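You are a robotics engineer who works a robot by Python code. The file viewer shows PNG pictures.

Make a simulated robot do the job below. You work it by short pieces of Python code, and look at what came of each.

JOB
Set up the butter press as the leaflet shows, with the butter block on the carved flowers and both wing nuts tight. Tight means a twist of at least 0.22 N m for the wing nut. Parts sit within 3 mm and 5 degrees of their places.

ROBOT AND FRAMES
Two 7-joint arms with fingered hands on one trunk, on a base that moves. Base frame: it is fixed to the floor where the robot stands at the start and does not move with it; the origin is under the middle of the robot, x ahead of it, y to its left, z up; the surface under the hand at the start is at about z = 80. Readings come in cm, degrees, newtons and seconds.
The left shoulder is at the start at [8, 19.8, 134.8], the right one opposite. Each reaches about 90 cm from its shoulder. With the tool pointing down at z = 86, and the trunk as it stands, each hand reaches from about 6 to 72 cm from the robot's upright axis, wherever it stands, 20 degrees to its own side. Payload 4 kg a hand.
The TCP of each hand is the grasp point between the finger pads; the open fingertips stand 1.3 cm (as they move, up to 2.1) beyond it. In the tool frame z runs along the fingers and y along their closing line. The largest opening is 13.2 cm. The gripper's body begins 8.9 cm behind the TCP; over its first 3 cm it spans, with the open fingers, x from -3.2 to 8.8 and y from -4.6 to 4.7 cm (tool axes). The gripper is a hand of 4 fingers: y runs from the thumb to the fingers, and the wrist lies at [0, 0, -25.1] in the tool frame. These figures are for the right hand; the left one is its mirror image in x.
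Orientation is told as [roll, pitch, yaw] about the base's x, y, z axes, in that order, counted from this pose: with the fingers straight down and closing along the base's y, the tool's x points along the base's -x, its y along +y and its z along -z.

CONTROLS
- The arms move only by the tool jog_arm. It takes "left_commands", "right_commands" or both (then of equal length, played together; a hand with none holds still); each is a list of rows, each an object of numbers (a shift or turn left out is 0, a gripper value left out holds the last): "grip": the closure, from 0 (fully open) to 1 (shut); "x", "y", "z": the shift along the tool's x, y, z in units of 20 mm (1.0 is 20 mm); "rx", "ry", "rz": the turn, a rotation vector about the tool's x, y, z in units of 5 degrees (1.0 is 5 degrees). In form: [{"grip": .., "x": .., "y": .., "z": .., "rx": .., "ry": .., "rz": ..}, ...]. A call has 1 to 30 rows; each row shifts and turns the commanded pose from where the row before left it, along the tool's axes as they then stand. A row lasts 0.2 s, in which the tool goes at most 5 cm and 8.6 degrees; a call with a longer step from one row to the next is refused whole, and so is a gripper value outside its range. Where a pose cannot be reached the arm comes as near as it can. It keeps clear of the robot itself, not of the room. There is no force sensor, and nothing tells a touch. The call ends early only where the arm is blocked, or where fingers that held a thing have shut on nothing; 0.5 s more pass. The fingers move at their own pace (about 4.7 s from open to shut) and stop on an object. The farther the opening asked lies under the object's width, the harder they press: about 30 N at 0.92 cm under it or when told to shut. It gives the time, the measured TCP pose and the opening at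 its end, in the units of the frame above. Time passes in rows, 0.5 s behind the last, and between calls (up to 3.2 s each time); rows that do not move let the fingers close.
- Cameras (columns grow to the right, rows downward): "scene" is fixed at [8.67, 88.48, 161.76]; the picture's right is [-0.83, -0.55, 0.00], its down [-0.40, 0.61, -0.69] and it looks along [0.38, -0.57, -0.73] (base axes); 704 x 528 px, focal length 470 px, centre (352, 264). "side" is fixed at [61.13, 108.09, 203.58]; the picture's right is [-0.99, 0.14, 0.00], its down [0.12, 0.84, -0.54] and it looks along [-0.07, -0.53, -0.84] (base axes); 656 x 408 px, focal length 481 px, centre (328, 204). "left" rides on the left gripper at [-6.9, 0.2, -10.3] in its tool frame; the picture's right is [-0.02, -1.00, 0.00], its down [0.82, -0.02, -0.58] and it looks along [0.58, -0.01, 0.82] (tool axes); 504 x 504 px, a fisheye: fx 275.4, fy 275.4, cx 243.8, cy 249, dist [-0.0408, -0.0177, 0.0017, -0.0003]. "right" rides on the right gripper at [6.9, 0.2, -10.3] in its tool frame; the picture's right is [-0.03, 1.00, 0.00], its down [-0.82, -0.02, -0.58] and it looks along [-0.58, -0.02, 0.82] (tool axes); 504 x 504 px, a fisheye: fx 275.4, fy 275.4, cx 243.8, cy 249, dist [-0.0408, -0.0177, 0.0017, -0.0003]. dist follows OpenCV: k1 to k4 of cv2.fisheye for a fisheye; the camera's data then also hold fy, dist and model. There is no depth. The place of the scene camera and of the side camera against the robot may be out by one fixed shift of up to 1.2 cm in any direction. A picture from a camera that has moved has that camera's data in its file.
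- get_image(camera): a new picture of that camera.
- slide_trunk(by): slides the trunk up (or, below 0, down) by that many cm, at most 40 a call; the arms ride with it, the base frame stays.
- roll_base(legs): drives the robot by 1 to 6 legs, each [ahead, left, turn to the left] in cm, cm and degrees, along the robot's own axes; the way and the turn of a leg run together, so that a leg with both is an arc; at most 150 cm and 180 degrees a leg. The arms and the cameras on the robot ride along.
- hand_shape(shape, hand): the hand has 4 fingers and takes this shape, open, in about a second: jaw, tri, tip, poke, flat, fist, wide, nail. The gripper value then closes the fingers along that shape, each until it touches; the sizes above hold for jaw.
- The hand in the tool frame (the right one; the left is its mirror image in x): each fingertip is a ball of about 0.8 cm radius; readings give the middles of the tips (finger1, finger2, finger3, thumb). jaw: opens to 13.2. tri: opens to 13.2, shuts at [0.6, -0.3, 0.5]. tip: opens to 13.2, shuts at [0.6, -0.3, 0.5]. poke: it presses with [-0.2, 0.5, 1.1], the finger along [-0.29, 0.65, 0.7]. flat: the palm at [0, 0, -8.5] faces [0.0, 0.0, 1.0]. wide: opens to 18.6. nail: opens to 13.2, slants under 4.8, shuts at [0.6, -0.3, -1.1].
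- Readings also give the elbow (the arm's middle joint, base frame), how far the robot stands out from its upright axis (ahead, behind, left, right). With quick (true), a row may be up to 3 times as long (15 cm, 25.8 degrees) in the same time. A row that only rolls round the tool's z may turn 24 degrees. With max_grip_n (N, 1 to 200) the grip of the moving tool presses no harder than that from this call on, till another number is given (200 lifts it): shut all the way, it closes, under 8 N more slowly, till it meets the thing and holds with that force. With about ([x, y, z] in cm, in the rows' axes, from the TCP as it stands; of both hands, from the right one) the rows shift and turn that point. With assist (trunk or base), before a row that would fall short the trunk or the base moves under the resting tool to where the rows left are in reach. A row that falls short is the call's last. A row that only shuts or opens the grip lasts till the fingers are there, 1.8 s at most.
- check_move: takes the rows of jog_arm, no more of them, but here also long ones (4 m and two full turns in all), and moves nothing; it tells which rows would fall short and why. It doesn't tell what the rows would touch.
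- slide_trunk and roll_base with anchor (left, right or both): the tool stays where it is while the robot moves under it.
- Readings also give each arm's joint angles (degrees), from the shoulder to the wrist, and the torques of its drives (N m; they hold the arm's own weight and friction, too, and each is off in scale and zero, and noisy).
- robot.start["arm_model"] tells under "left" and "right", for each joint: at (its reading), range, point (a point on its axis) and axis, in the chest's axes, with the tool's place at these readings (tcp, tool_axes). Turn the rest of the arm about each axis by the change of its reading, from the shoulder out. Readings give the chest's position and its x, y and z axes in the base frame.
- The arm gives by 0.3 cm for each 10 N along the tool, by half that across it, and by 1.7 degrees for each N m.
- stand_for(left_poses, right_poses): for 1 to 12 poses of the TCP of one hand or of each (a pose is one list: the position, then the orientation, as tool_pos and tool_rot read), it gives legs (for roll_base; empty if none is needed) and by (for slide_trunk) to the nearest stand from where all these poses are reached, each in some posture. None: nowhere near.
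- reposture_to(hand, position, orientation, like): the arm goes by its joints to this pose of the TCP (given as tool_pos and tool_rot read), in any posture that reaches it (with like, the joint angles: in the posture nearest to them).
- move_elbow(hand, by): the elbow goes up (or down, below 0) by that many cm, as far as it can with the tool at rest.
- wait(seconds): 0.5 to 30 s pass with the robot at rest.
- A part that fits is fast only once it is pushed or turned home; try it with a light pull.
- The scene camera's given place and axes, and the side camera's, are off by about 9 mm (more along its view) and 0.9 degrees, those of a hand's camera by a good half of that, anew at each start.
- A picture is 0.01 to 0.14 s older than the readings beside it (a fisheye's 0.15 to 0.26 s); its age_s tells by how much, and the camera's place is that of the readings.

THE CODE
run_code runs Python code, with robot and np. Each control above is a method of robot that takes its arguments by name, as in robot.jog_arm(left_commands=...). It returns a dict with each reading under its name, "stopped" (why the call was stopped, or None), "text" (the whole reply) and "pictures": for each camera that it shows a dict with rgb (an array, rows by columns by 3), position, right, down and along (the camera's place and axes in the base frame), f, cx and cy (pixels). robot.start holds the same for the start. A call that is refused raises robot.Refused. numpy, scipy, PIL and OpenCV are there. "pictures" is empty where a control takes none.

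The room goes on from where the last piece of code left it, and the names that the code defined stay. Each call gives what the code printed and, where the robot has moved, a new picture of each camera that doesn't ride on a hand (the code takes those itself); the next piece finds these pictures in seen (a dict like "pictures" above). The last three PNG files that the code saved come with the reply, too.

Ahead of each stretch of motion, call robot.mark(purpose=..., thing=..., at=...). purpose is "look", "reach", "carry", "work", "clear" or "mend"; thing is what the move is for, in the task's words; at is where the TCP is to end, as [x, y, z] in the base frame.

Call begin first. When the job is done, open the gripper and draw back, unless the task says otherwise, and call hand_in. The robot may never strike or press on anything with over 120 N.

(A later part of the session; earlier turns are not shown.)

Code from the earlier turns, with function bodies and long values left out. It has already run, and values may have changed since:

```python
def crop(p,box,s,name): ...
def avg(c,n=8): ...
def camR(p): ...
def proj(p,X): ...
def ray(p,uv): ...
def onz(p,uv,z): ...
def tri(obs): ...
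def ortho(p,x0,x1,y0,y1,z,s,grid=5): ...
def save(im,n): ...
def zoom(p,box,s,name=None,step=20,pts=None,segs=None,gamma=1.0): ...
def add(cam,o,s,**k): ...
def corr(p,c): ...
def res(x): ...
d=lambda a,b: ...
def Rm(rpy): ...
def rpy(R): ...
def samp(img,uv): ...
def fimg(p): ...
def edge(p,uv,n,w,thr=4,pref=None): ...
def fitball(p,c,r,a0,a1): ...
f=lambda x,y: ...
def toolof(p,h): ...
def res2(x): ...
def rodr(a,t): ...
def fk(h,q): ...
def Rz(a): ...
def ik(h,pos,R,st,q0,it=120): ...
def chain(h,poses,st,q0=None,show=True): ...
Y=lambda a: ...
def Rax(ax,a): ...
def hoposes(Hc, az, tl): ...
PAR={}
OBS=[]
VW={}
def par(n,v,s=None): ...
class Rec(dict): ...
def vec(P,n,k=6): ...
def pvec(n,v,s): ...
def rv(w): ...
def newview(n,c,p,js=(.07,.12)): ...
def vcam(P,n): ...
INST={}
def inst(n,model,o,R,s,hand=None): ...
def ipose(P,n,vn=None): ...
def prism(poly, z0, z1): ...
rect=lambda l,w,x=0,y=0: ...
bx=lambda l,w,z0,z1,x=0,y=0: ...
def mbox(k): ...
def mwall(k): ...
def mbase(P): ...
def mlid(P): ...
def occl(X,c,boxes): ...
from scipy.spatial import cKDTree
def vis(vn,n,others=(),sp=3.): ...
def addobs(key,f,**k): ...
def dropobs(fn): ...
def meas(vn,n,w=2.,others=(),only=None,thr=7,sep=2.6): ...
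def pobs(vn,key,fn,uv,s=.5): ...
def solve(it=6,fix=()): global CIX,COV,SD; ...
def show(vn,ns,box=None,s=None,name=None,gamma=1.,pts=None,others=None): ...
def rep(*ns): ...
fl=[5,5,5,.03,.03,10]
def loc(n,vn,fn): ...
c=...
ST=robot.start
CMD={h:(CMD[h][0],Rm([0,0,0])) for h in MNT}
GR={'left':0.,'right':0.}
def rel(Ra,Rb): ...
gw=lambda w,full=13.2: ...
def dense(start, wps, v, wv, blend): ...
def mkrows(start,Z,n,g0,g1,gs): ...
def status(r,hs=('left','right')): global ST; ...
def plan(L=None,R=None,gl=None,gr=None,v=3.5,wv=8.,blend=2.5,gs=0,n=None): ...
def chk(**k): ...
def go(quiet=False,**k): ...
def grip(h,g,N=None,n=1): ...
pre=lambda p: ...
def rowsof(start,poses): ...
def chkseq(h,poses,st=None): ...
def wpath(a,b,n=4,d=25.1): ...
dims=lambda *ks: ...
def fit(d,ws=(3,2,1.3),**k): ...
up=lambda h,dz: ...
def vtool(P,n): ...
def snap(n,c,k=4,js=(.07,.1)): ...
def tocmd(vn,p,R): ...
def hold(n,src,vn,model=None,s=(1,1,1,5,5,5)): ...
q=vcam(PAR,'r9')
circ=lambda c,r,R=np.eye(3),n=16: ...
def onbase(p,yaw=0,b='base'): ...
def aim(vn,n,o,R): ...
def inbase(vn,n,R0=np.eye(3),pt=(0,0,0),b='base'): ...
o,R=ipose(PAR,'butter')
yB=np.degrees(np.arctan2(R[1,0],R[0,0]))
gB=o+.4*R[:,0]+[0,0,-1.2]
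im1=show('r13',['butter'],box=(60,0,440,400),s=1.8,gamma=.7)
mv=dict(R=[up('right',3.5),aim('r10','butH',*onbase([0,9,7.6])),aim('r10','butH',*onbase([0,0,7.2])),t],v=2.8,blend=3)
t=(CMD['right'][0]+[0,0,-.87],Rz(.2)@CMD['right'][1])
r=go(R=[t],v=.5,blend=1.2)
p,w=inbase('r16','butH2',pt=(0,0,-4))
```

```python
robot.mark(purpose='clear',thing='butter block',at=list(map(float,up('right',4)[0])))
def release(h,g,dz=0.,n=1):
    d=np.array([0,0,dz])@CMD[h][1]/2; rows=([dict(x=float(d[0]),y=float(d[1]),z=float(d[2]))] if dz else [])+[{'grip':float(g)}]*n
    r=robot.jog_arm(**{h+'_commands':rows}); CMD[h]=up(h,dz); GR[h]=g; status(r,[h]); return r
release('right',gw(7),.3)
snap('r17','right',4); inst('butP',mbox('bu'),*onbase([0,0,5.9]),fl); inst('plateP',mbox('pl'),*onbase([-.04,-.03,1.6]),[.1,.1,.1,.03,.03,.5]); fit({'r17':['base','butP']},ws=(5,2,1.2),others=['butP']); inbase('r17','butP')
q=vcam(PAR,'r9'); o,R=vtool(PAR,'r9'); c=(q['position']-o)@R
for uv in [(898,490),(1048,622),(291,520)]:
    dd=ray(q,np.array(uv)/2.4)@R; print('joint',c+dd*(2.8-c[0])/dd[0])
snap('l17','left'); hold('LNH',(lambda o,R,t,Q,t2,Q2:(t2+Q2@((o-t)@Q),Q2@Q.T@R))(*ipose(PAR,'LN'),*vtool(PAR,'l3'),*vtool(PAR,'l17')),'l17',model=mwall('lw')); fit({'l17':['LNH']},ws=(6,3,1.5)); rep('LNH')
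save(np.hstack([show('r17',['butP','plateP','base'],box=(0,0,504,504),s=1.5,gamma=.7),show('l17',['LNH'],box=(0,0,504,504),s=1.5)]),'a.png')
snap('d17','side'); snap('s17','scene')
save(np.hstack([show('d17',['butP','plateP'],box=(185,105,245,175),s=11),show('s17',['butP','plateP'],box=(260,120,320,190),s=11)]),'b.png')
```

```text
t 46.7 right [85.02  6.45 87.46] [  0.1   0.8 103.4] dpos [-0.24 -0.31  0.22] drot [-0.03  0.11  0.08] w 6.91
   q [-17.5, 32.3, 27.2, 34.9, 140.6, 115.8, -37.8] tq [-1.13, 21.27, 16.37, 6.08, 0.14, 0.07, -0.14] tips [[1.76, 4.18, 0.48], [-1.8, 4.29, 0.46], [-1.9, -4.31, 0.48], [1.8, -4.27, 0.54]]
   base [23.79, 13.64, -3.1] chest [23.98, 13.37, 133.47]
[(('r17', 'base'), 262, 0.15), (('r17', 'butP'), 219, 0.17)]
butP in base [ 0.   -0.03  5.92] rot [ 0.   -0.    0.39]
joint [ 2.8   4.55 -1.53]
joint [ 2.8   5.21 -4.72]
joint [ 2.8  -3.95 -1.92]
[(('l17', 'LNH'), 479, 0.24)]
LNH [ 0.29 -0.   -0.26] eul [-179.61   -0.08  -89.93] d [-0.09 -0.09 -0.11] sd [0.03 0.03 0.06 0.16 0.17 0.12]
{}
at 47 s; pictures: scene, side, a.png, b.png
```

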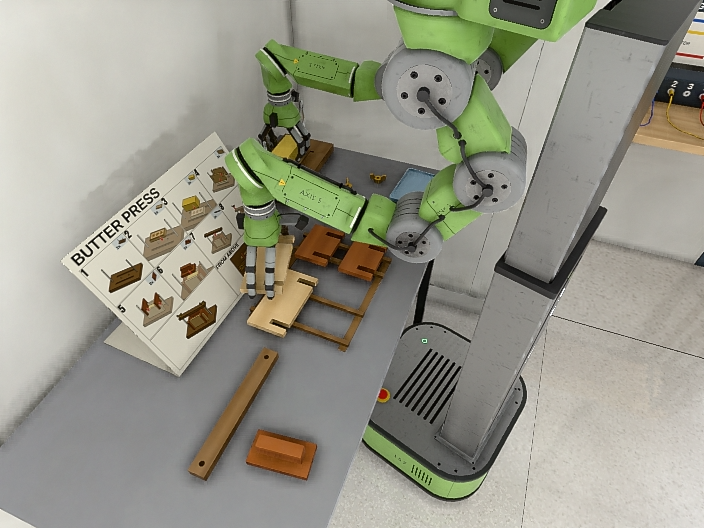

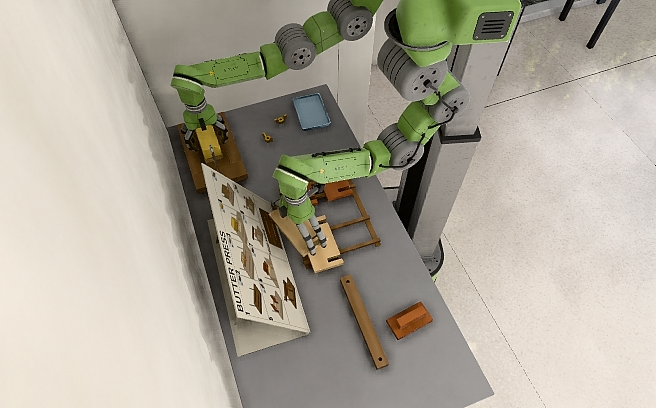

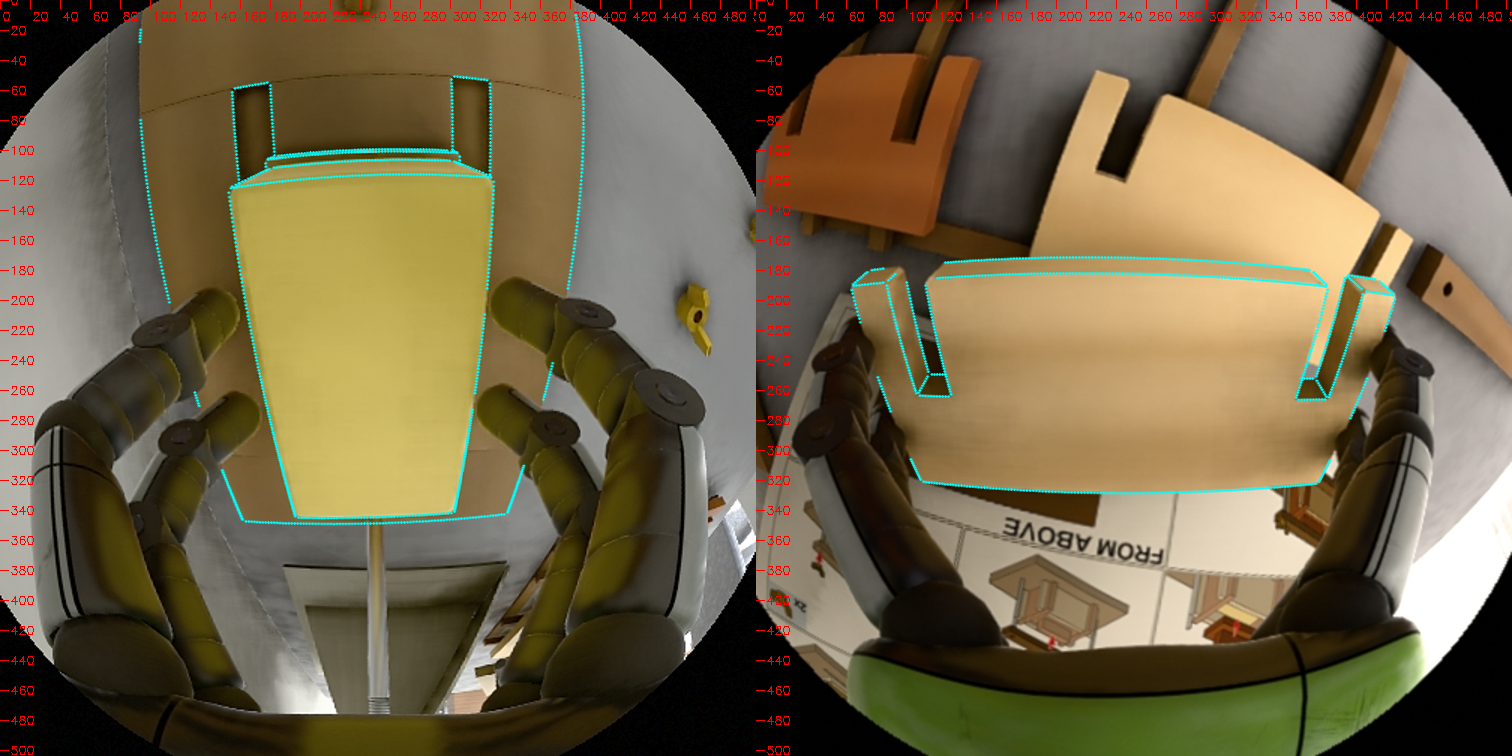

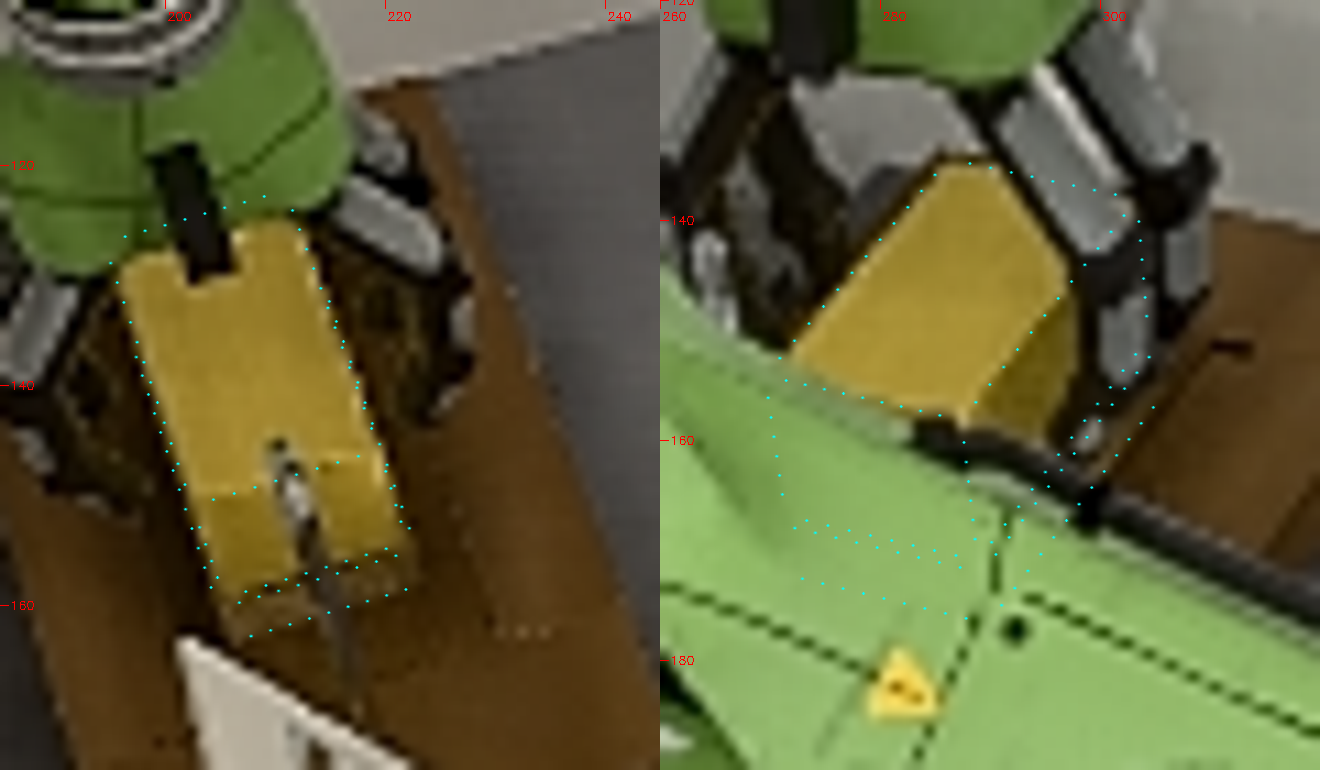

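```python
dropobs(lambda k:k[1]=='butH'); 
def hoW(Hc,az,tl,long=True): return np.array(Hc,float),Rz(az)@Rax([1,0,0],-tl)@Rz(180 if long else 0)
def pinch(o,R,long=True,back=0.,depth=.6,cam=1):
    s=1 if long else -1; h=PAR['lwW' if long else 'swW']/2; z=-s*R[:,1]; x=-s*cam*R[:,0]
    return o-z*(h-depth+back),np.c_[x,np.cross(z,x),z]
for Hc,az,tl in [([65,16,95],-15,50),([66,16,95],-10,55),([66,15,96],0,60)]:
    W=hoW(Hc,az,tl); tL=aim('l17','LNH',*W); a=up('right',3.5); b=(onbase([1,7,10])[0],CMD['right'][1])
    PL=[CMD['left']]+wpath(CMD['left'],tL,5)+[tL]; PR=[a,b]+wpath(b,pinch(*W,back=5))+[pinch(*W)]
    r=robot.check_move(left_commands=rowsof(CMD['left'],PL),right_commands=rowsof(CMD['right'],PR)); print(Hc,az,tl,r['text'])
    stn=(23.8,13.6,-3.2,-1.5)
    chain('left',[('',*p) for p in PL[-3:-1]],stn,ST['left_joint angles']); chain('right',[('',*p) for p in PR[-4:]],stn,ST['right_joint angles'])
```

```text
[65, 16, 95] -15 50 right hand would fall short: row 7 (row 7: joint 5 at its end (1 is at the shoulder); short by 0.9 cm and 0.0 degrees; another posture of the arm reaches the last pose; with assist the robot looks for a place from which the rows are in reach)
left fingertips at the last pose, as now bent (base frame): [[73.2, 12.6, 96.5], [73.8, 14.9, 93.7], [56.9, 19.4, 93.7], [56.3, 17.1, 96.4]]
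right fingertips at the last pose, as now bent (base frame): [[65.1, 10.3, 94.7], [61.6, 11.2, 94.7], [63.3, 17.6, 100.2], [66.8, 16.6, 100.2]]
l          [   8  -39   87   47   91 -136   31] err 0.0 j3 [ 23.  32. 120.] j4 [ 38.  33. 112.] wr [ 68.  36. 111.]
l          [   5  -34   89   39   98 -133   40] err 0.0 j3 [ 24.  33. 120.] j4 [ 39.  33. 113.] wr [ 70.  34. 111.]
r          [-14 -18  65  70 147 137 -79] err 0.0 j3 [ 26.  -7. 118.] j4 [ 40.  -5. 109.] wr [ 69.   0. 119.]
r          [-10 -28  67  82 159 134 -91] err 0.0 j3 [ 23.  -8. 119.] j4 [ 36.  -6. 108.] wr [ 64.  -2. 120.]
r          [  -6  -22   42  110  164  144 -107] err 0.0 j3 [ 25.  -7. 118.] j4 [ 34.  -6. 104.] wr [ 59.  -5. 121.]
r          [-13   8 -12 136 164 139 -99] err 0.3 j3 [ 33.  -6. 117.] j4 [ 35.  -6. 100.] wr [ 60.  -2. 117.]
[66, 16, 95] -10 55 every row is in reach
left fingertips at the last pose, as now bent (base frame): [[74.5, 13.5, 96.5], [74.8, 15.5, 93.6], [57.6, 18.6, 93.6], [57.2, 16.4, 96.5]]
right fingertips at the last pose, as now bent (base frame): [[66.6, 10.4, 95.2], [63.1, 10.9, 95.1], [64.3, 17.9, 100.0], [67.8, 17.2, 100.1]]
l          [  10  -38   84   48   92 -133   29] err 0.0 j3 [ 23.  32. 120.] j4 [ 37.  33. 111.] wr [ 68.  37. 110.]
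l          [   8  -34   86   39  101 -129   39] err 0.0 j3 [ 24.  32. 120.] j4 [ 39.  33. 112.] wr [ 70.  36. 109.]
r          [-14 -15  67  64 143 141 -83] err 0.0 j3 [ 27.  -7. 117.] j4 [ 42.  -4. 110.] wr [ 70.   1. 120.]
r          [-12 -24  71  73 152 140 -97] err 0.0 j3 [ 24.  -8. 118.] j4 [ 39.  -5. 109.] wr [ 66.  -1. 121.]
r          [  -9  -33   73   83  162  139 -111] err 0.0 j3 [ 22.  -8. 119.] j4 [ 35.  -6. 109.] wr [ 63.  -3. 123.]
r          [ -14  -21   51   93  164  134 -104] err 0.0 j3 [ 25.  -8. 118.] j4 [ 36.  -6. 105.] wr [ 63.  -0. 119.]
[66, 15, 96] 0 60 every row is in reach
left fingertips at the last pose, as now bent (base frame): [[74.8, 14.2, 97.6], [74.8, 16.0, 94.5], [57.3, 16.0, 94.5], [57.3, 14.1, 97.6]]
right fingertips at the last pose, as now bent (base frame): [[67.6, 9.6, 96.7], [64.0, 9.6, 96.6], [64.0, 17.0, 100.9], [67.6, 17.0, 100.9]]
l          [  12  -44   82   56   91 -123   29] err 0.0 j3 [ 22.  31. 121.] j4 [ 35.  33. 110.] wr [ 65.  38. 109.]
l          [   9  -42   84   50  100 -119   39] err 0.0 j3 [ 22.  32. 121.] j4 [ 36.  33. 111.] wr [ 66.  36. 108.]
r          [-15 -12  71  56 137 146 -92] err 0.0 j3 [ 28.  -7. 117.] j4 [ 43.  -4. 112.] wr [ 72.   2. 122.]
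r          [ -13  -21   79   61  144  148 -111] err 0.0 j3 [ 25.  -8. 118.] j4 [ 41.  -5. 112.] wr [ 69.   0. 123.]
r          [ -11  -30   85   66  151  150 -129] err 0.0 j3 [ 23.  -8. 119.] j4 [ 38.  -6. 112.] wr [ 66.  -2. 125.]
r          [ -15  -27   74   71  158  139 -119] err 0.0 j3 [ 23.  -8. 119.] j4 [ 38.  -5. 110.] wr [ 66.   1. 121.]
at 47 s; pictures: scene, side
```

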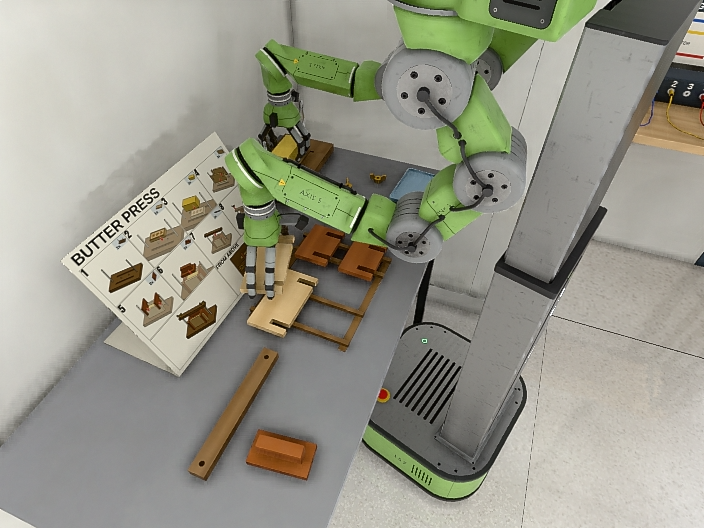

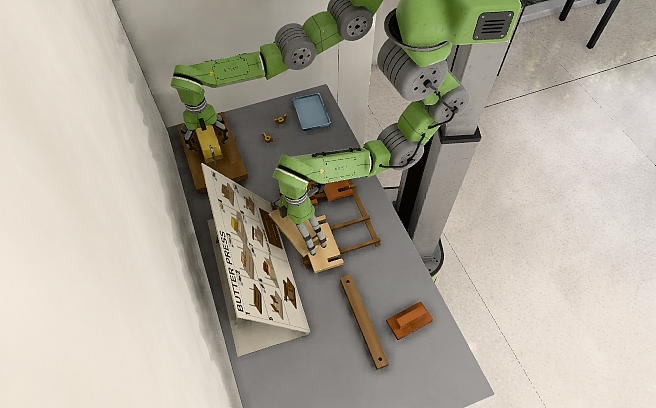

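```python
lf0=np.array([67.84,28.07,80.5]); lfu=np.array([75.66,72.01,106.3])-[82.89,30.36,106.3]; lfv=np.array([82.89,30.36,106.3])-lf0
ENV={'leaflet':np.array([lf0+a*lfu+b*lfv for a in np.linspace(0,1,60) for b in np.linspace(0,1,45)]),
     'rods':np.array([onbase([s*11,0,z])[0] for s in(-1,1) for z in np.linspace(0,13.7,30)])}
def boxpts(lo,hi,st=.8): return np.stack(np.meshgrid(*[np.linspace(a,b,max(2,int((b-a)/st)+1)) for a,b in zip(lo,hi)]),-1).reshape(-1,3)
def objpts(n):
    o,R=ipose(PAR,n); return np.concatenate([boxpts(*b) for b in INST[n]['m'](PAR)[1]])@R.T+o
def setenv(**k):
    for n,ns in k.items(): ENV[n]=np.concatenate([objpts(m) for m in ns])
setenv(press=['base','butP'],rack=['LF','SF','SN'])
def handpts(h,w):
    Pn=[]; t=w/2+.8
    for x in(-1.8,1.8):
        for s in(-1,1):
            ch=np.array([[x,s*t,.5],[x,s*(.72*t+2.3),-1.6],[x,s*(.3*t+4.6),-4.6],[x,s*3.4,-9]])
            for a,b in zip(ch[:-1],ch[1:]): Pn+=[[*p,.95] for p in np.linspace(a,b,4)]
    sg=1 if h=='right' else -1
    Pn+=[[0,y,-12,3.4] for y in(-1.5,1.5)]+[[0,0,z,4.5] for z in(-16,-20)]+[[0,0,-25,6],[sg*7.7,0,-12,2.2],[sg*5,0,-13,1.5]]
    return np.array(Pn)
def clear(h,path,w,held=None):
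    Pn=handpts(h,w)
    if held: X=objpts(held); Pn=np.r_[Pn,np.c_[X,np.zeros(len(X))]]
    out={}
    for n,E in ENV.items():
        T=cKDTree(E); ds=[(T.query(Pn[:,:3]@R.T+p)[0]-Pn[:,3]).min() for p,R in path]; out[n]=(round(float(min(ds)),1),int(np.argmin(ds))+1)
    print(h,len(path),'rows, clearance',out)
HO=dict(Hc=[64,15,96],az=0,tl=63)
W=hoW(**HO); tL=aim('l17','LNH',*W); a=up('right',3.6); b=(onbase([.5,7,9.5])[0],CMD['right'][1])
l1=(np.array([57.5,37,90]),Rax([1,0,0],-10)@Y(-143))
mv=dict(L=[l1]+wpath(l1,tL,5),R=[a,b]+wpath(b,pinch(*W,back=5.5)),gr=gw(3.6),gs=.22)
pl,n=plan(**mv); clear('left',pl['left'][1],16.2,'LNH'); clear('right',pl['right'][1],7); r=chk(**mv)
print([round(float(cKDTree(np.r_[objpts('LNH'),handpts('left',16.2)[:,:3]]@Rl.T+pl_).query(handpts('right',5)[:,:3]@Rr.T+pr)[0].min()),1) for (pl_,Rl),(pr,Rr) in zip(pl['left'][1],pl['right'][1])])
print([(np.round(p[2],1),'grip' in r_) for (p,R),r_ in zip(pl['right'][1],pl['right'][0])][:6])
```

```text
left 16 rows, clearance {'leaflet': (2.0, 1), 'rods': (8.5, 16), 'press': (8.8, 13), 'rack': (3.2, 6)}
right 16 rows, clearance {'leaflet': (16.6, 9), 'rods': (3.2, 1), 'press': (0.4, 1), 'rack': (19.0, 10)}
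16 rows: every row is in reach
left fingertips at the last pose, as now bent (base frame): [[72.8, 14.2, 97.7], [72.8, 15.9, 94.5], [55.3, 15.9, 94.5], [55.3, 14.1, 97.7]]
right fingertips at the last pose, as now bent (base frame): [[65.5, 7.2, 101.8], [61.9, 7.1, 101.8], [61.9, 14.8, 105.6], [65.5, 14.8, 105.7]]
[30.7, 29.9, 28.0, 25.3, 22.5, 19.7, 16.8, 13.2, 9.9, 6.8, 4.8, 4.6, 4.4, 4.8, 5.2, 5.4]
[(np.float64(88.0), False), (np.float64(89.5), False), (np.float64(91.1), False), (np.float64(92.0), True), (np.float64(92.8), True), (np.float64(93.7), True)]
at 47 s; pictures: scene, side
```

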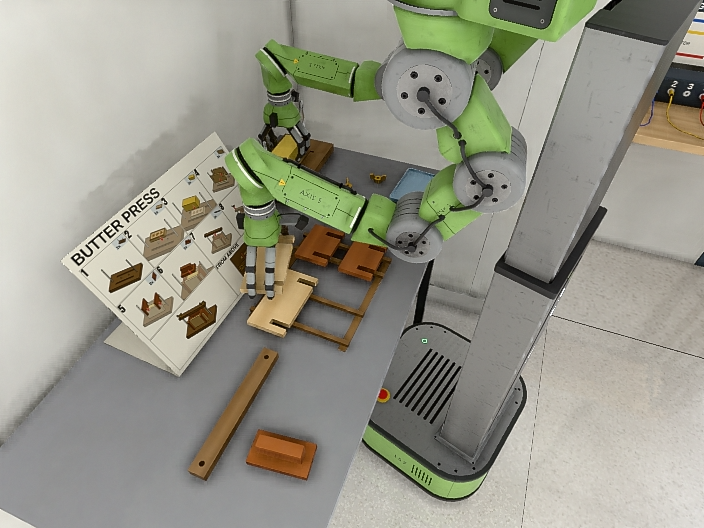

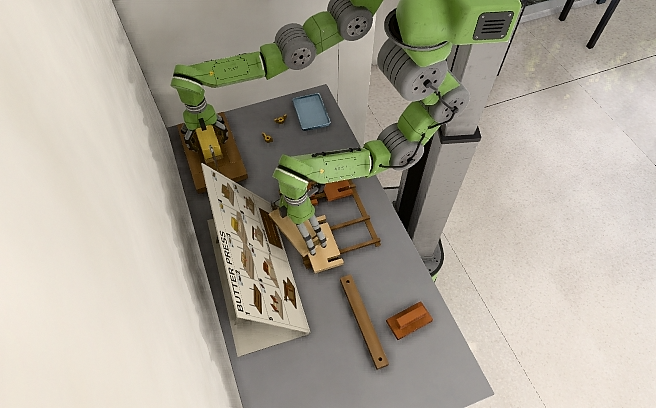

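```python
mv['R'][0]=up('right',4.3)
robot.mark(purpose='reach',thing='first long wall, passed from the left hand to the right',at=list(map(float,pinch(*W)[0])))
r=go(**mv); GR['right']=gw(3.6)
def snap2(i,k=4):
    snap(f'l{i}','left',k); snap(f'r{i}','right',k)
    for a in 'lr': VW[f'{a}{i}']['with']={'left':f'l{i}','right':f'r{i}'}
def both(i,ns,name='a.png'): save(np.hstack([show(f'r{i}',ns,box=(0,0,504,504),s=1.55,gamma=.7),show(f'l{i}',ns,box=(0,0,504,504),s=1.55)]),name)
snap2(18); both(18,['LNH'])
```

```text
t 51.0 left [64.11 14.69 95.96] [ -0.1 -62.7 -89.8] dpos [-0.11 -0.05  0.02] drot [-0.11  0.27 -0.06] w 16.1
   q [11.3, -36.2, 62.5, 70.4, 107.0, -124.5, 45.8] tq [0.17, 5.29, 10.25, 6.86, 1.18, 0.87, -0.02] tips [[-1.78, 8.78, -0.4], [1.78, 8.81, -0.41], [1.81, -8.69, -0.4], [-1.75, -8.72, -0.33]]
t 51.0 right [ 63.78  10.78 104.15] [-27.    0.1 180. ] dpos [-0.22 -0.07  0.  ] drot [-0.    0.09 -0.05] w 3.56
   q [-13.8, -35.1, 87.4, 69.9, 146.8, 150.5, -127.8] tq [-1.68, 7.62, 15.85, 6.25, 0.74, 0.4, -0.22] tips [[1.8, 2.59, 0.5], [-1.81, 2.61, 0.51], [-1.84, -2.62, 0.48], [1.81, -2.45, 0.5]]
   base [23.79, 13.63, -3.1] chest [23.89, 13.26, 134.65]
at 51 s; pictures: scene, side, a.png
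```

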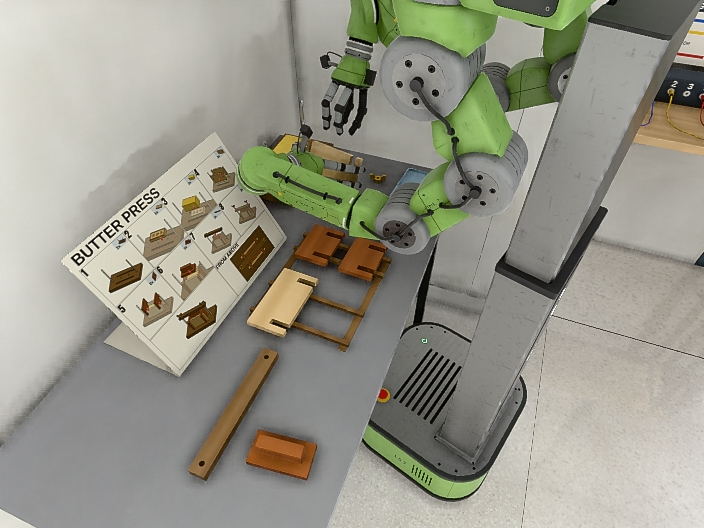

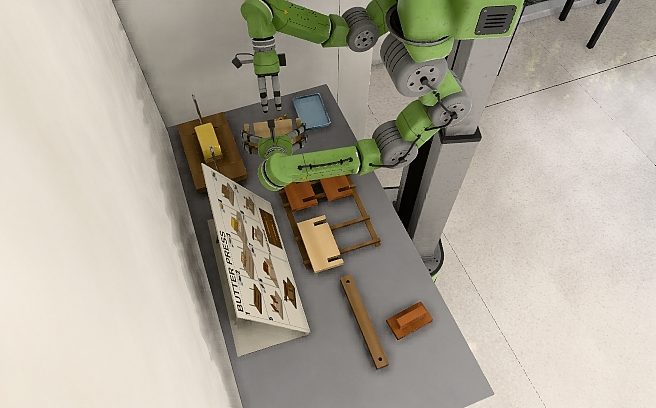

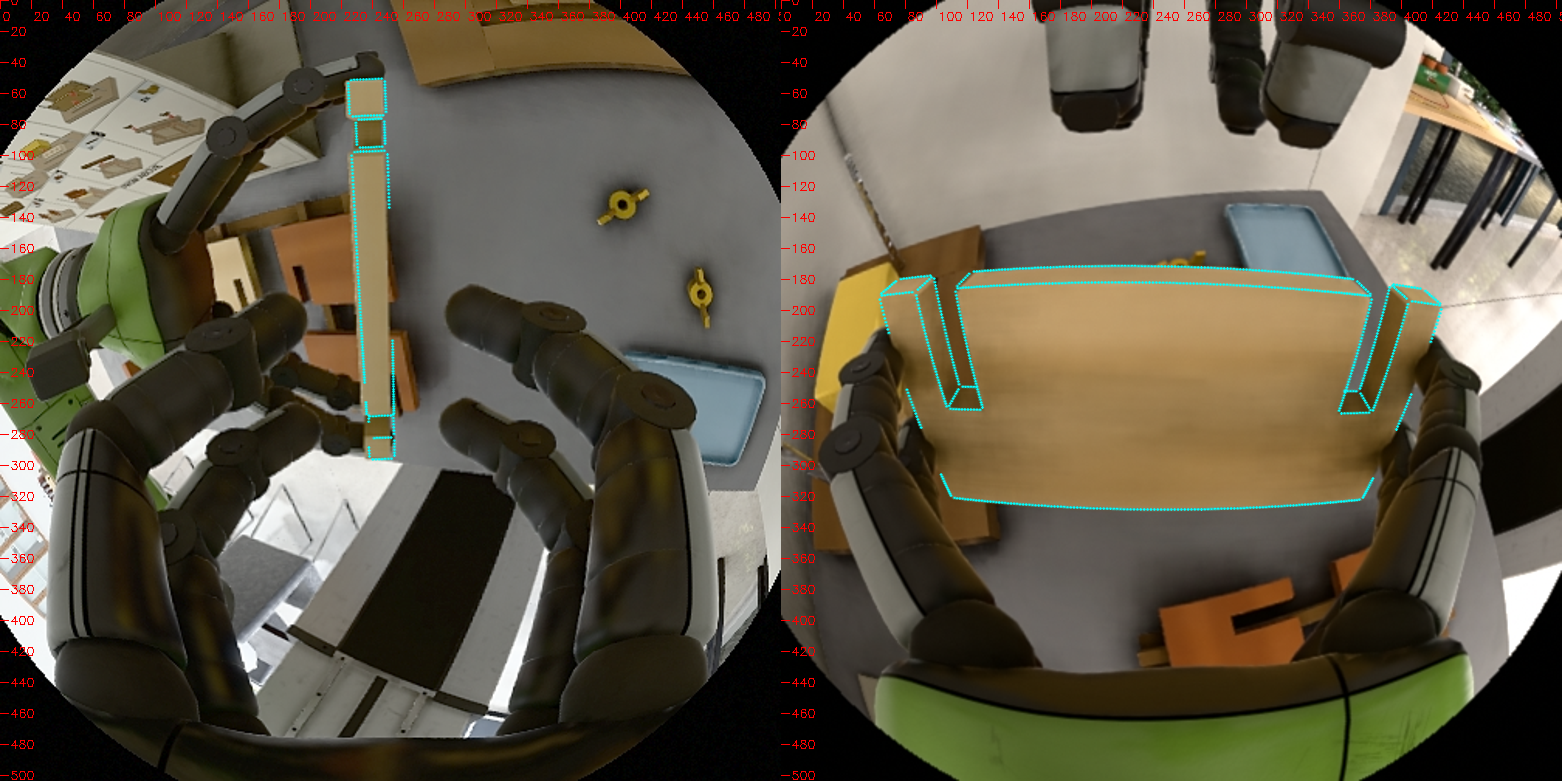

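```python
fit({'r18':['LNH'],'l18':['LNH']},ws=(4,2,1.2)); rep('LNH','vr18','vl18'); dims('wT','slotW','lwS','lwL','lwW','lwD')
Wn=ipose(PAR,'LNH','r18'); t=tocmd('r18',*pinch(*Wn,depth=.55)); print((t[0]-CMD['right'][0])@CMD['right'][1],rel(CMD['right'][1],t[1]))
mv=dict(R=[t],gr=gw(2.6),v=1.8); r=chk(**mv); assert 'every row' in r['text']
r=go(**mv); snap2(19); fit({'r19':['LNH'],'l19':['LNH']},ws=(5,2,1.2)); rep('vr19','vl19')
def inhand(vn,n):
    o,R=ipose(PAR,n,vn); t,Q=vtool(PAR,vn); print(n,'in tool',(o-t)@Q,'axes',np.round((Q.T@R).T,3).tolist())
inhand('r19','LNH'); both(19,['LNH'])
```

```text
[(('r18', 'LNH'), 138, 0.34), (('l18', 'LNH'), 429, 0.21)]
LNH [ 0.29  0.   -0.31] eul [-179.72    0.05  -90.  ] d [ 0.04  0.02 -0.17] sd [0.03 0.02 0.05 0.1  0.12 0.1 ]
vr18 [ 0.01 -0.05 -0.01 -0.01 -0.05  0.04] sd [0.05 0.06 0.05 0.09 0.09 0.09]
vl18 [-0.01  0.05  0.01 -0.    0.05 -0.05] sd [0.05 0.06 0.05 0.09 0.09 0.09]
{}
{'wT': 1.18, 'slotW': 1.28, 'lwS': 6.09, 'lwL': 16.18, 'lwW': 8.49, 'lwD': 3.99}
[ 0.37 -0.2   5.67] [ 0.07 -0.21  0.16]
6 rows: every row is in reach
right fingertips at the last pose, as now bent (base frame): [[65.9, 11.4, 97.6], [62.3, 11.4, 97.6], [62.4, 16.0, 99.9], [66.0, 15.9, 99.9]]
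t 52.5 right [64.21 13.56 99.12] [-26.8   0.  179.8] dpos [-0.16 -0.04 -0.07] drot [-0.27  0.3   0.02] w 2.71
   q [-18.2, -29.9, 75.3, 73.3, 153.6, 140.0, -117.6] tq [-1.32, 9.08, 15.06, 6.88, 0.92, 0.2, -0.19] tips [[1.78, 2.16, 0.51], [-1.8, 1.95, 0.51], [-1.81, -2.16, 0.54], [1.77, -2.13, 0.51]]
   base [23.79, 13.63, -3.1] chest [23.86, 13.42, 134.0]
[(('r19', 'LNH'), 190, 0.3), (('l19', 'LNH'), 369, 0.2)]
vr19 [-0.03 -0.06  0.02  0.03 -0.02 -0.01] sd [0.05 0.06 0.05 0.09 0.09 0.08]
vl19 [ 0.03  0.06 -0.02 -0.04  0.02  0.01] sd [0.05 0.06 0.05 0.09 0.09 0.08]
{}
LNH in tool [-0.06 -0.02  3.7 ] axes [[-1.0, 0.001, -0.004], [0.004, 0.002, -1.0], [-0.001, -1.0, -0.002]]
at 53 s; pictures: scene, side, a.png
```

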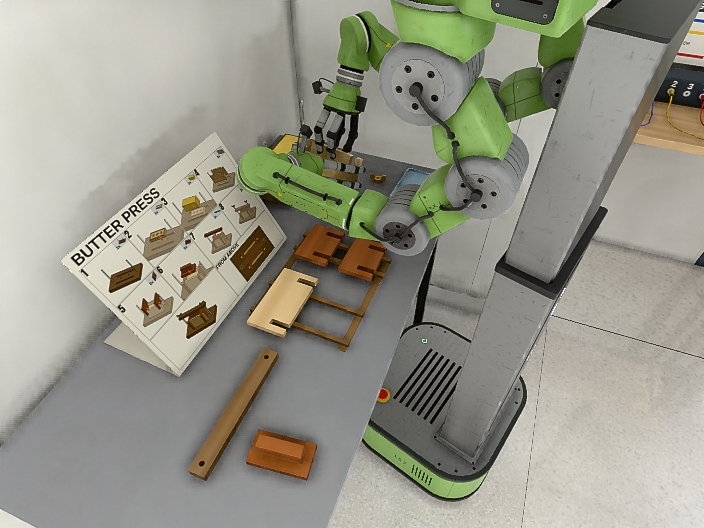

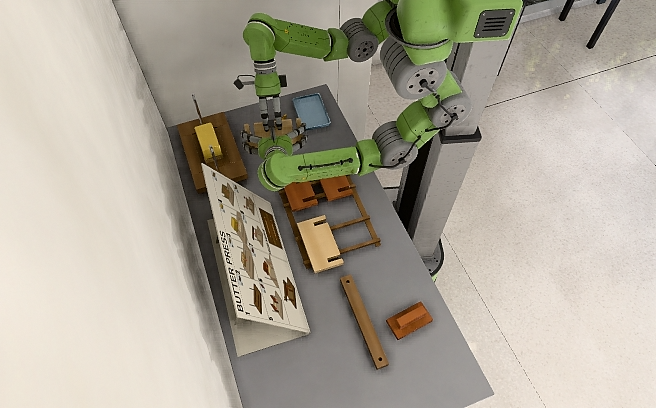

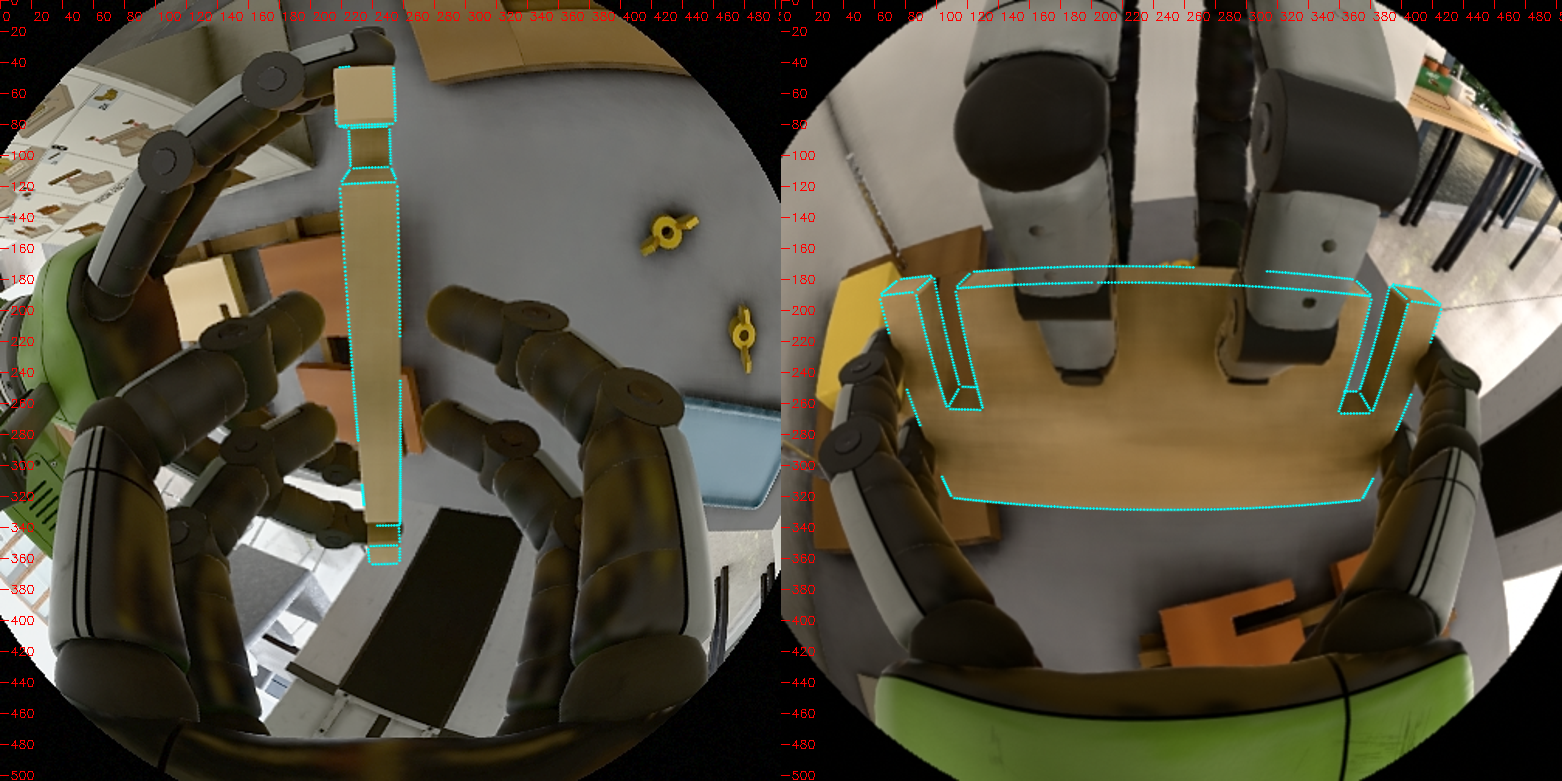

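```python
r=grip('right',1,30); assert .5<r['right_gripper_width']<1.5
r=grip('left',0)
snap2(20,6); hold('W1',ipose(PAR,'LNH','r19'),'r20',model=mwall('lw'),s=(.5,.5,.5,5,5,5))
fit({'r20':['W1'],'l20':['W1']},ws=(8,4,2,1.2)); rep('W1','vr20','vl20'); inhand('r20','W1'); both(20,['W1'])
```

```text
t 54.2 right [64.21 13.56 99.08] [-26.8   0.1 179.8] dpos [-0.16 -0.04 -0.11] drot [-0.27  0.39 -0.02] w 0.87
   q [-18.2, -29.9, 75.1, 73.5, 153.7, 139.8, -117.4] tq [-1.02, 8.59, 15.9, 7.0, 0.79, 0.39, -0.18] tips [[1.84, 1.03, 0.39], [-1.78, 1.12, 0.36], [-1.85, -1.05, 0.33], [1.8, -1.09, 0.33]]
   base [23.79, 13.63, -3.1] chest [23.86, 13.41, 134.0]
t 56.2 left [64.07 14.84 95.87] [ -0.2 -62.7 -89.7] dpos [-0.15  0.1  -0.07] drot [-0.1   0.27 -0.11] w 18.52
   q [11.5, -37.3, 64.5, 69.9, 107.5, -125.2, 46.7] tq [0.12, 4.98, 9.51, 5.9, 0.95, 0.68, -0.01] tips [[-1.71, 10.33, -1.36], [1.77, 10.19, -1.18], [1.73, -10.21, -1.35], [-1.84, -10.09, -1.36]]
   base [23.79, 13.63, -3.1] chest [23.86, 13.41, 134.0]
[(('r20', 'W1'), 171, 0.28), (('l20', 'W1'), 429, 0.2)]
W1 [-0.07 -0.    3.54] eul [ -90.32    0.59 -179.74] d [ 0.15 -0.34  0.36] sd [0.03 0.02 0.04 0.13 0.12 0.08]
vr20 [-0.01  0.03 -0.04  0.02 -0.04  0.02] sd [0.05 0.05 0.05 0.09 0.09 0.09]
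vl20 [ 0.01 -0.03  0.04 -0.02  0.04 -0.02] sd [0.05 0.05 0.05 0.09 0.09 0.09]
{}
W1 in tool [-0.07 -0.    3.54] axes [[-1.0, -0.004, -0.01], [0.01, 0.006, -1.0], [0.005, -1.0, -0.006]]
at 56 s; pictures: scene, side, a.png
```

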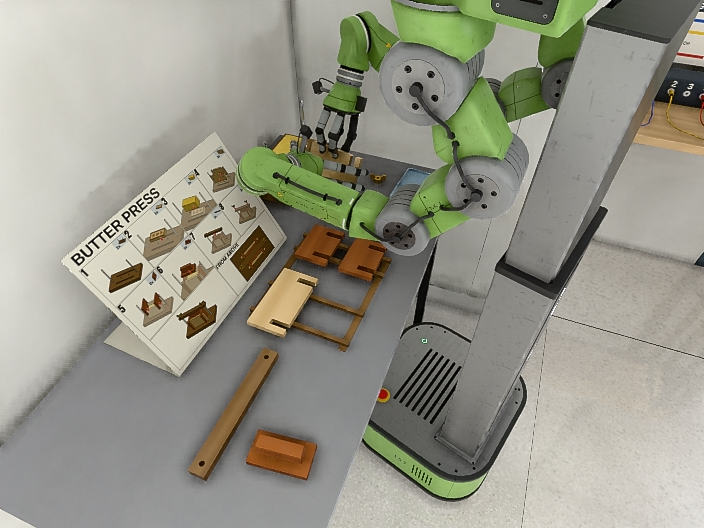

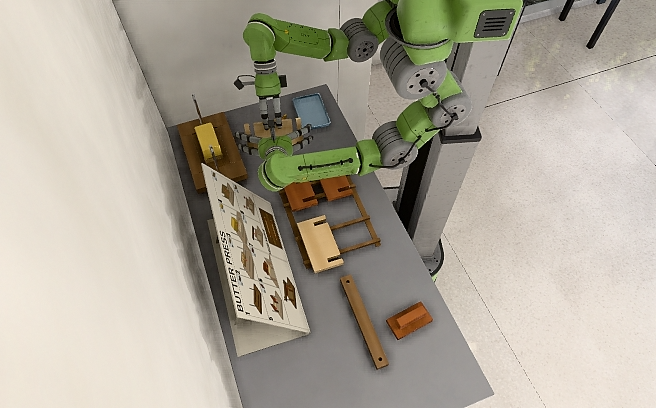

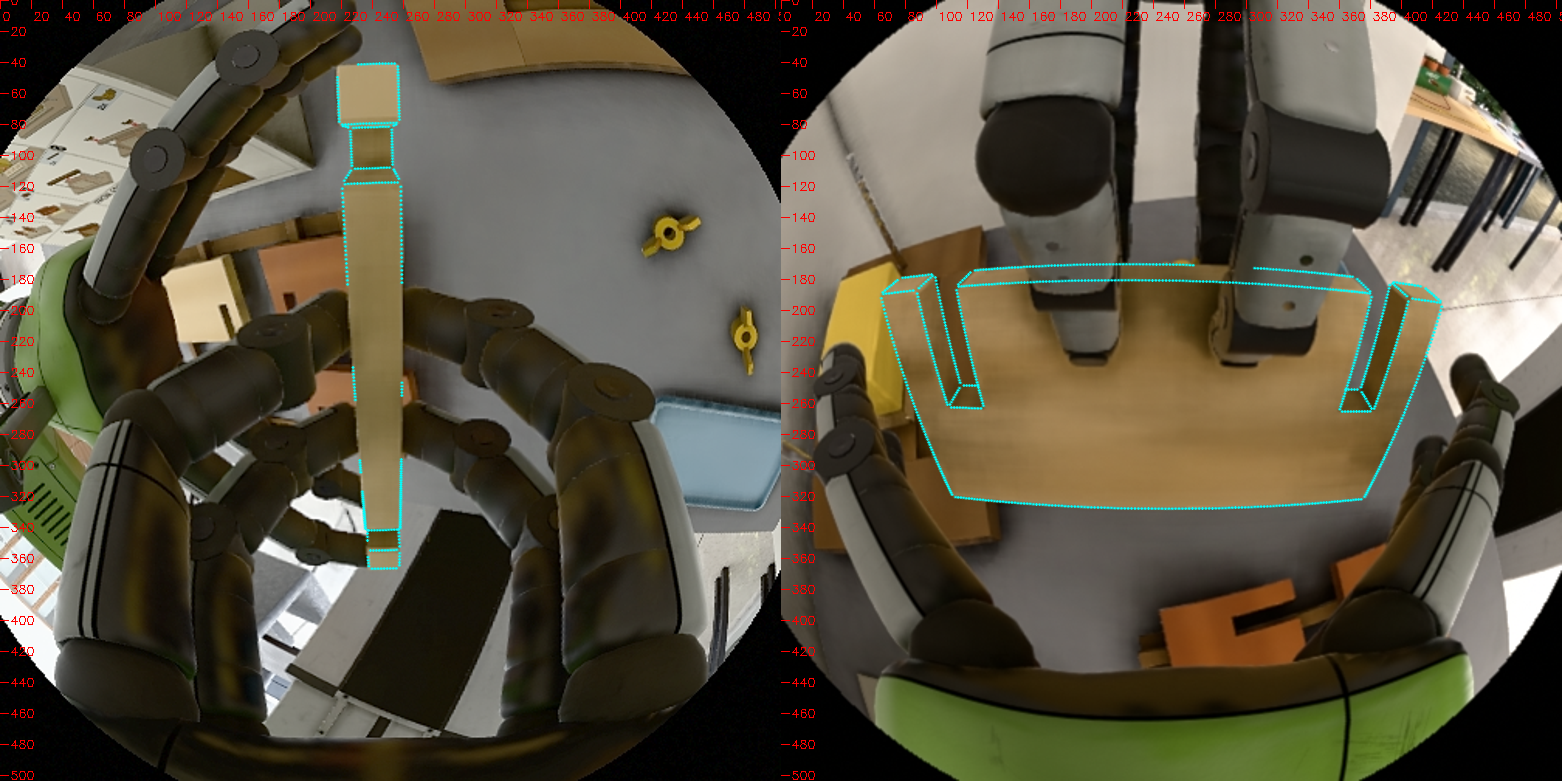

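```python
RL=Rax([1,0,0],90)
def wallL(y,zb,x=0):
    o,R=onbase([x,y,zb+PAR['lwW']/2]); return o,R@RL
back=lambda h,d:(CMD[h][0]-d*CMD[h][1][:,2],CMD[h][1])
def yawof(R): return float(np.degrees(np.arctan2(R[1,0],R[0,0])))
a=back('right',1.5); b=aim('r15','W1',*wallL(9,7.6)); c=aim('r15','W1',*wallL(-3.62,7.6)); t=aim('r15','W1',*wallL(-3.62,6.5))
o,R=ipose(PAR,'LF'); hL=tocmd('l17',[o[0],o[1],85.5],Y(yawof(R)+90)); la=back('left',4); l1=(np.array([55.5,40,89]),Rax([1,0,0],-10)@Y(-152))
mv=dict(L=[la]+wpath(la,l1)+[hL],R=[a]+wpath(a,b)+[c,t],v=3)
pl,n=plan(**mv); clear('left',pl['left'][1],18.6); clear('right',pl['right'][1],1,'W1'); r=chk(**mv)
def mutual(pl,wl,wr,hl=None,hr=None):
    a=handpts('left',wl)[:,:3]; b=handpts('right',wr)[:,:3]
    if hl: a=np.r_[a,objpts(hl)]
    if hr: b=np.r_[b,objpts(hr)]
    ds=[round(float(cKDTree(a@Rl.T+p1).query(b@Rr.T+p2)[0].min()),1) for (p1,Rl),(p2,Rr) in zip(pl['left'][1],pl['right'][1])]; print('mutual',ds); return ds
ds=mutual(pl,18.6,1,hr='W1')
```

```text
left 18 rows, clearance {'leaflet': (5.7, 9), 'rods': (7.3, 2), 'press': (9.4, 1), 'rack': (1.8, 16)}
right 18 rows, clearance {'leaflet': (11.9, 1), 'rods': (2.7, 15), 'press': (0.9, 18), 'rack': (10.7, 1)}
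18 rows: every row is in reach
left fingertips at the last pose, as now bent (base frame): [[55.1, 34.3, 86.7], [58.6, 35.1, 86.6], [54.7, 55.1, 86.7], [51.2, 54.3, 86.8]]
right fingertips at the last pose, as now bent (base frame): [[88.0, 5.0, 96.8], [87.1, 8.5, 96.7], [89.2, 9.0, 96.7], [90.0, 5.5, 96.8]]
mutual [1.6, 1.9, 4.6, 6.9, 7.8, 7.9, 7.2, 6.8, 8.3, 11.4, 14.9, 18.8, 22.3, 25.6, 29.0, 32.1, 34.0, 34.4]
at 56 s; pictures: scene, side
```

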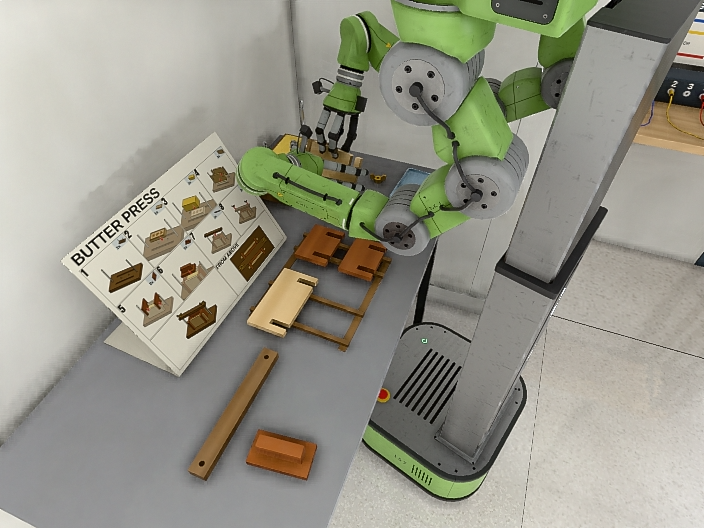

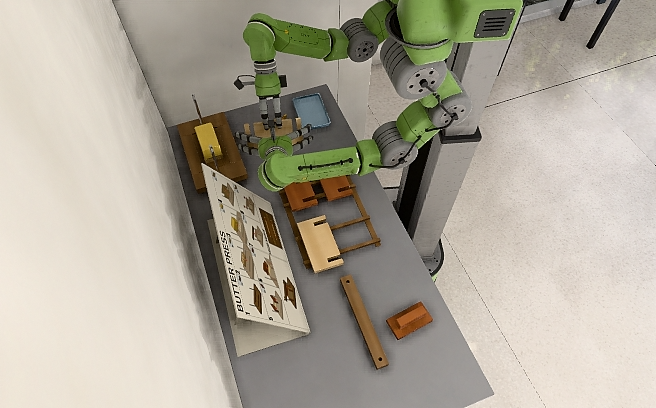

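```python
robot.mark(purpose='carry',thing='first long wall',at=list(map(float,t[0]-[0,0,7])))
r=go(**mv); snap2(21,6)
def rehold(n,src,vn,s=(.03,.02,.03,.3,.3,.1)): hold(n,src,vn,s=s)
rehold('W1b','W1','r21')
fit({'r21':['W1b','base','butP']},ws=(5,2,1.2),others=['W1b','butP','plateP']); rep('W1b','vr21'); BL=(0,-PAR['lwW']/2,0); inbase('r21','W1b',RL,BL)
save(np.hstack([show('r21',['W1b','base','butP','plateP'],box=(120,0,420,380),s=2.6,gamma=.7),show('l21',['LF','SF','bar'],box=(0,50,504,430),s=2.6)[:, ::2]]),'a.png')
```

```text
STOPPED stopped in row 15 (left hand): the arm was blocked (arm near the robot's body); the commanded pose is now the measured one t: 59.5
left_tool_pos: [56.01, 37.29, 89.44]
left_tool_rot: [12.8, -9.1, -146.6]
left_gripper_width: 18.52
left_shape: wide
left_fingertips: [[-1.71, 10.33, -1.36], [1.77, 10.19, -1.18], [1.73, -10.21, -1.35], [-1.84, -10.09, -1.36]]
left_joint angles: [29.5, -41.3, 54.1, 97.3, 84.6, -158.4, -6.7]
left_joint torques: [-0.99, 3.93, 8.62, 5.63, 0.26, 0.24, 0.04]
left_elbow: [29.5, 30.73, 106.59]
rig
t 59.5 left [56.01 37.29 89.44] [  12.8   -9.1 -146.6] dpos [ 0.9  -7.47  4.15] drot [-14.02  -6.37 -23.23] w 18.52
   q [29.5, -41.3, 54.1, 97.3, 84.6, -158.4, -6.7] tq [-0.99, 3.93, 8.62, 5.63, 0.26, 0.24, 0.04] tips [[-1.71, 10.33, -1.36], [1.77, 10.19, -1.18], [1.73, -10.21, -1.35], [-1.84, -10.09, -1.36]]
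t 59.5 right [78.49  4.69 98.29] [  0.5   0.2 104.7] dpos [-10.35  -2.5    1.22] drot [-0.13 -0.41 -0.67] w 0.92
   q [-17.0, 10.2, 57.9, 43.9, 119.7, 147.7, -61.0] tq [-1.17, 18.59, 16.91, 6.83, 0.27, 0.05, -0.25] tips [[1.8, 1.07, 0.35], [-1.84, 0.99, 0.39], [-1.85, -1.05, 0.33], [1.85, -1.01, 0.31]]
   base [23.79, 13.63, -3.1] chest [23.82, 13.33, 134.74]
t: 59.5
left_tool_pos: [56.01, 37.29, 89.44]
left_tool_rot: [12.8, -9.1, -146.6]
left_gripper_width: 18.52
left_shape: wide
left_fingertips: [[-1.71, 10.33, -1.36], [1.77, 10.19, -1.18], [1.73, -10.21, -1.35], [-1.84, -10.09, -1.36]]
left_joint angles: [29.5, -41.3, 54.1, 97.3, 84.6, -158.4, -6.7]
left_joint torques: [-0.99, 3.93, 8.62, 5.63, 0.26, 0.24, 0.04]
left_elbow: [29.5, 30.73, 106.59]
right_tool_pos: [78.49, 4.69, 98.29]
right_tool_rot: [0.5, 0.2, 104.7]
right_gripper_width: 0.92
right_
Traceback (most recent call last):
  File "code40", line 3, in <module>
    r=go(**mv); snap2(21,6)
  File "code11", line 48, in go
    raise RuntimeError('move ended short')
RuntimeError: move ended short
at 60 s; pictures: scene, side
```

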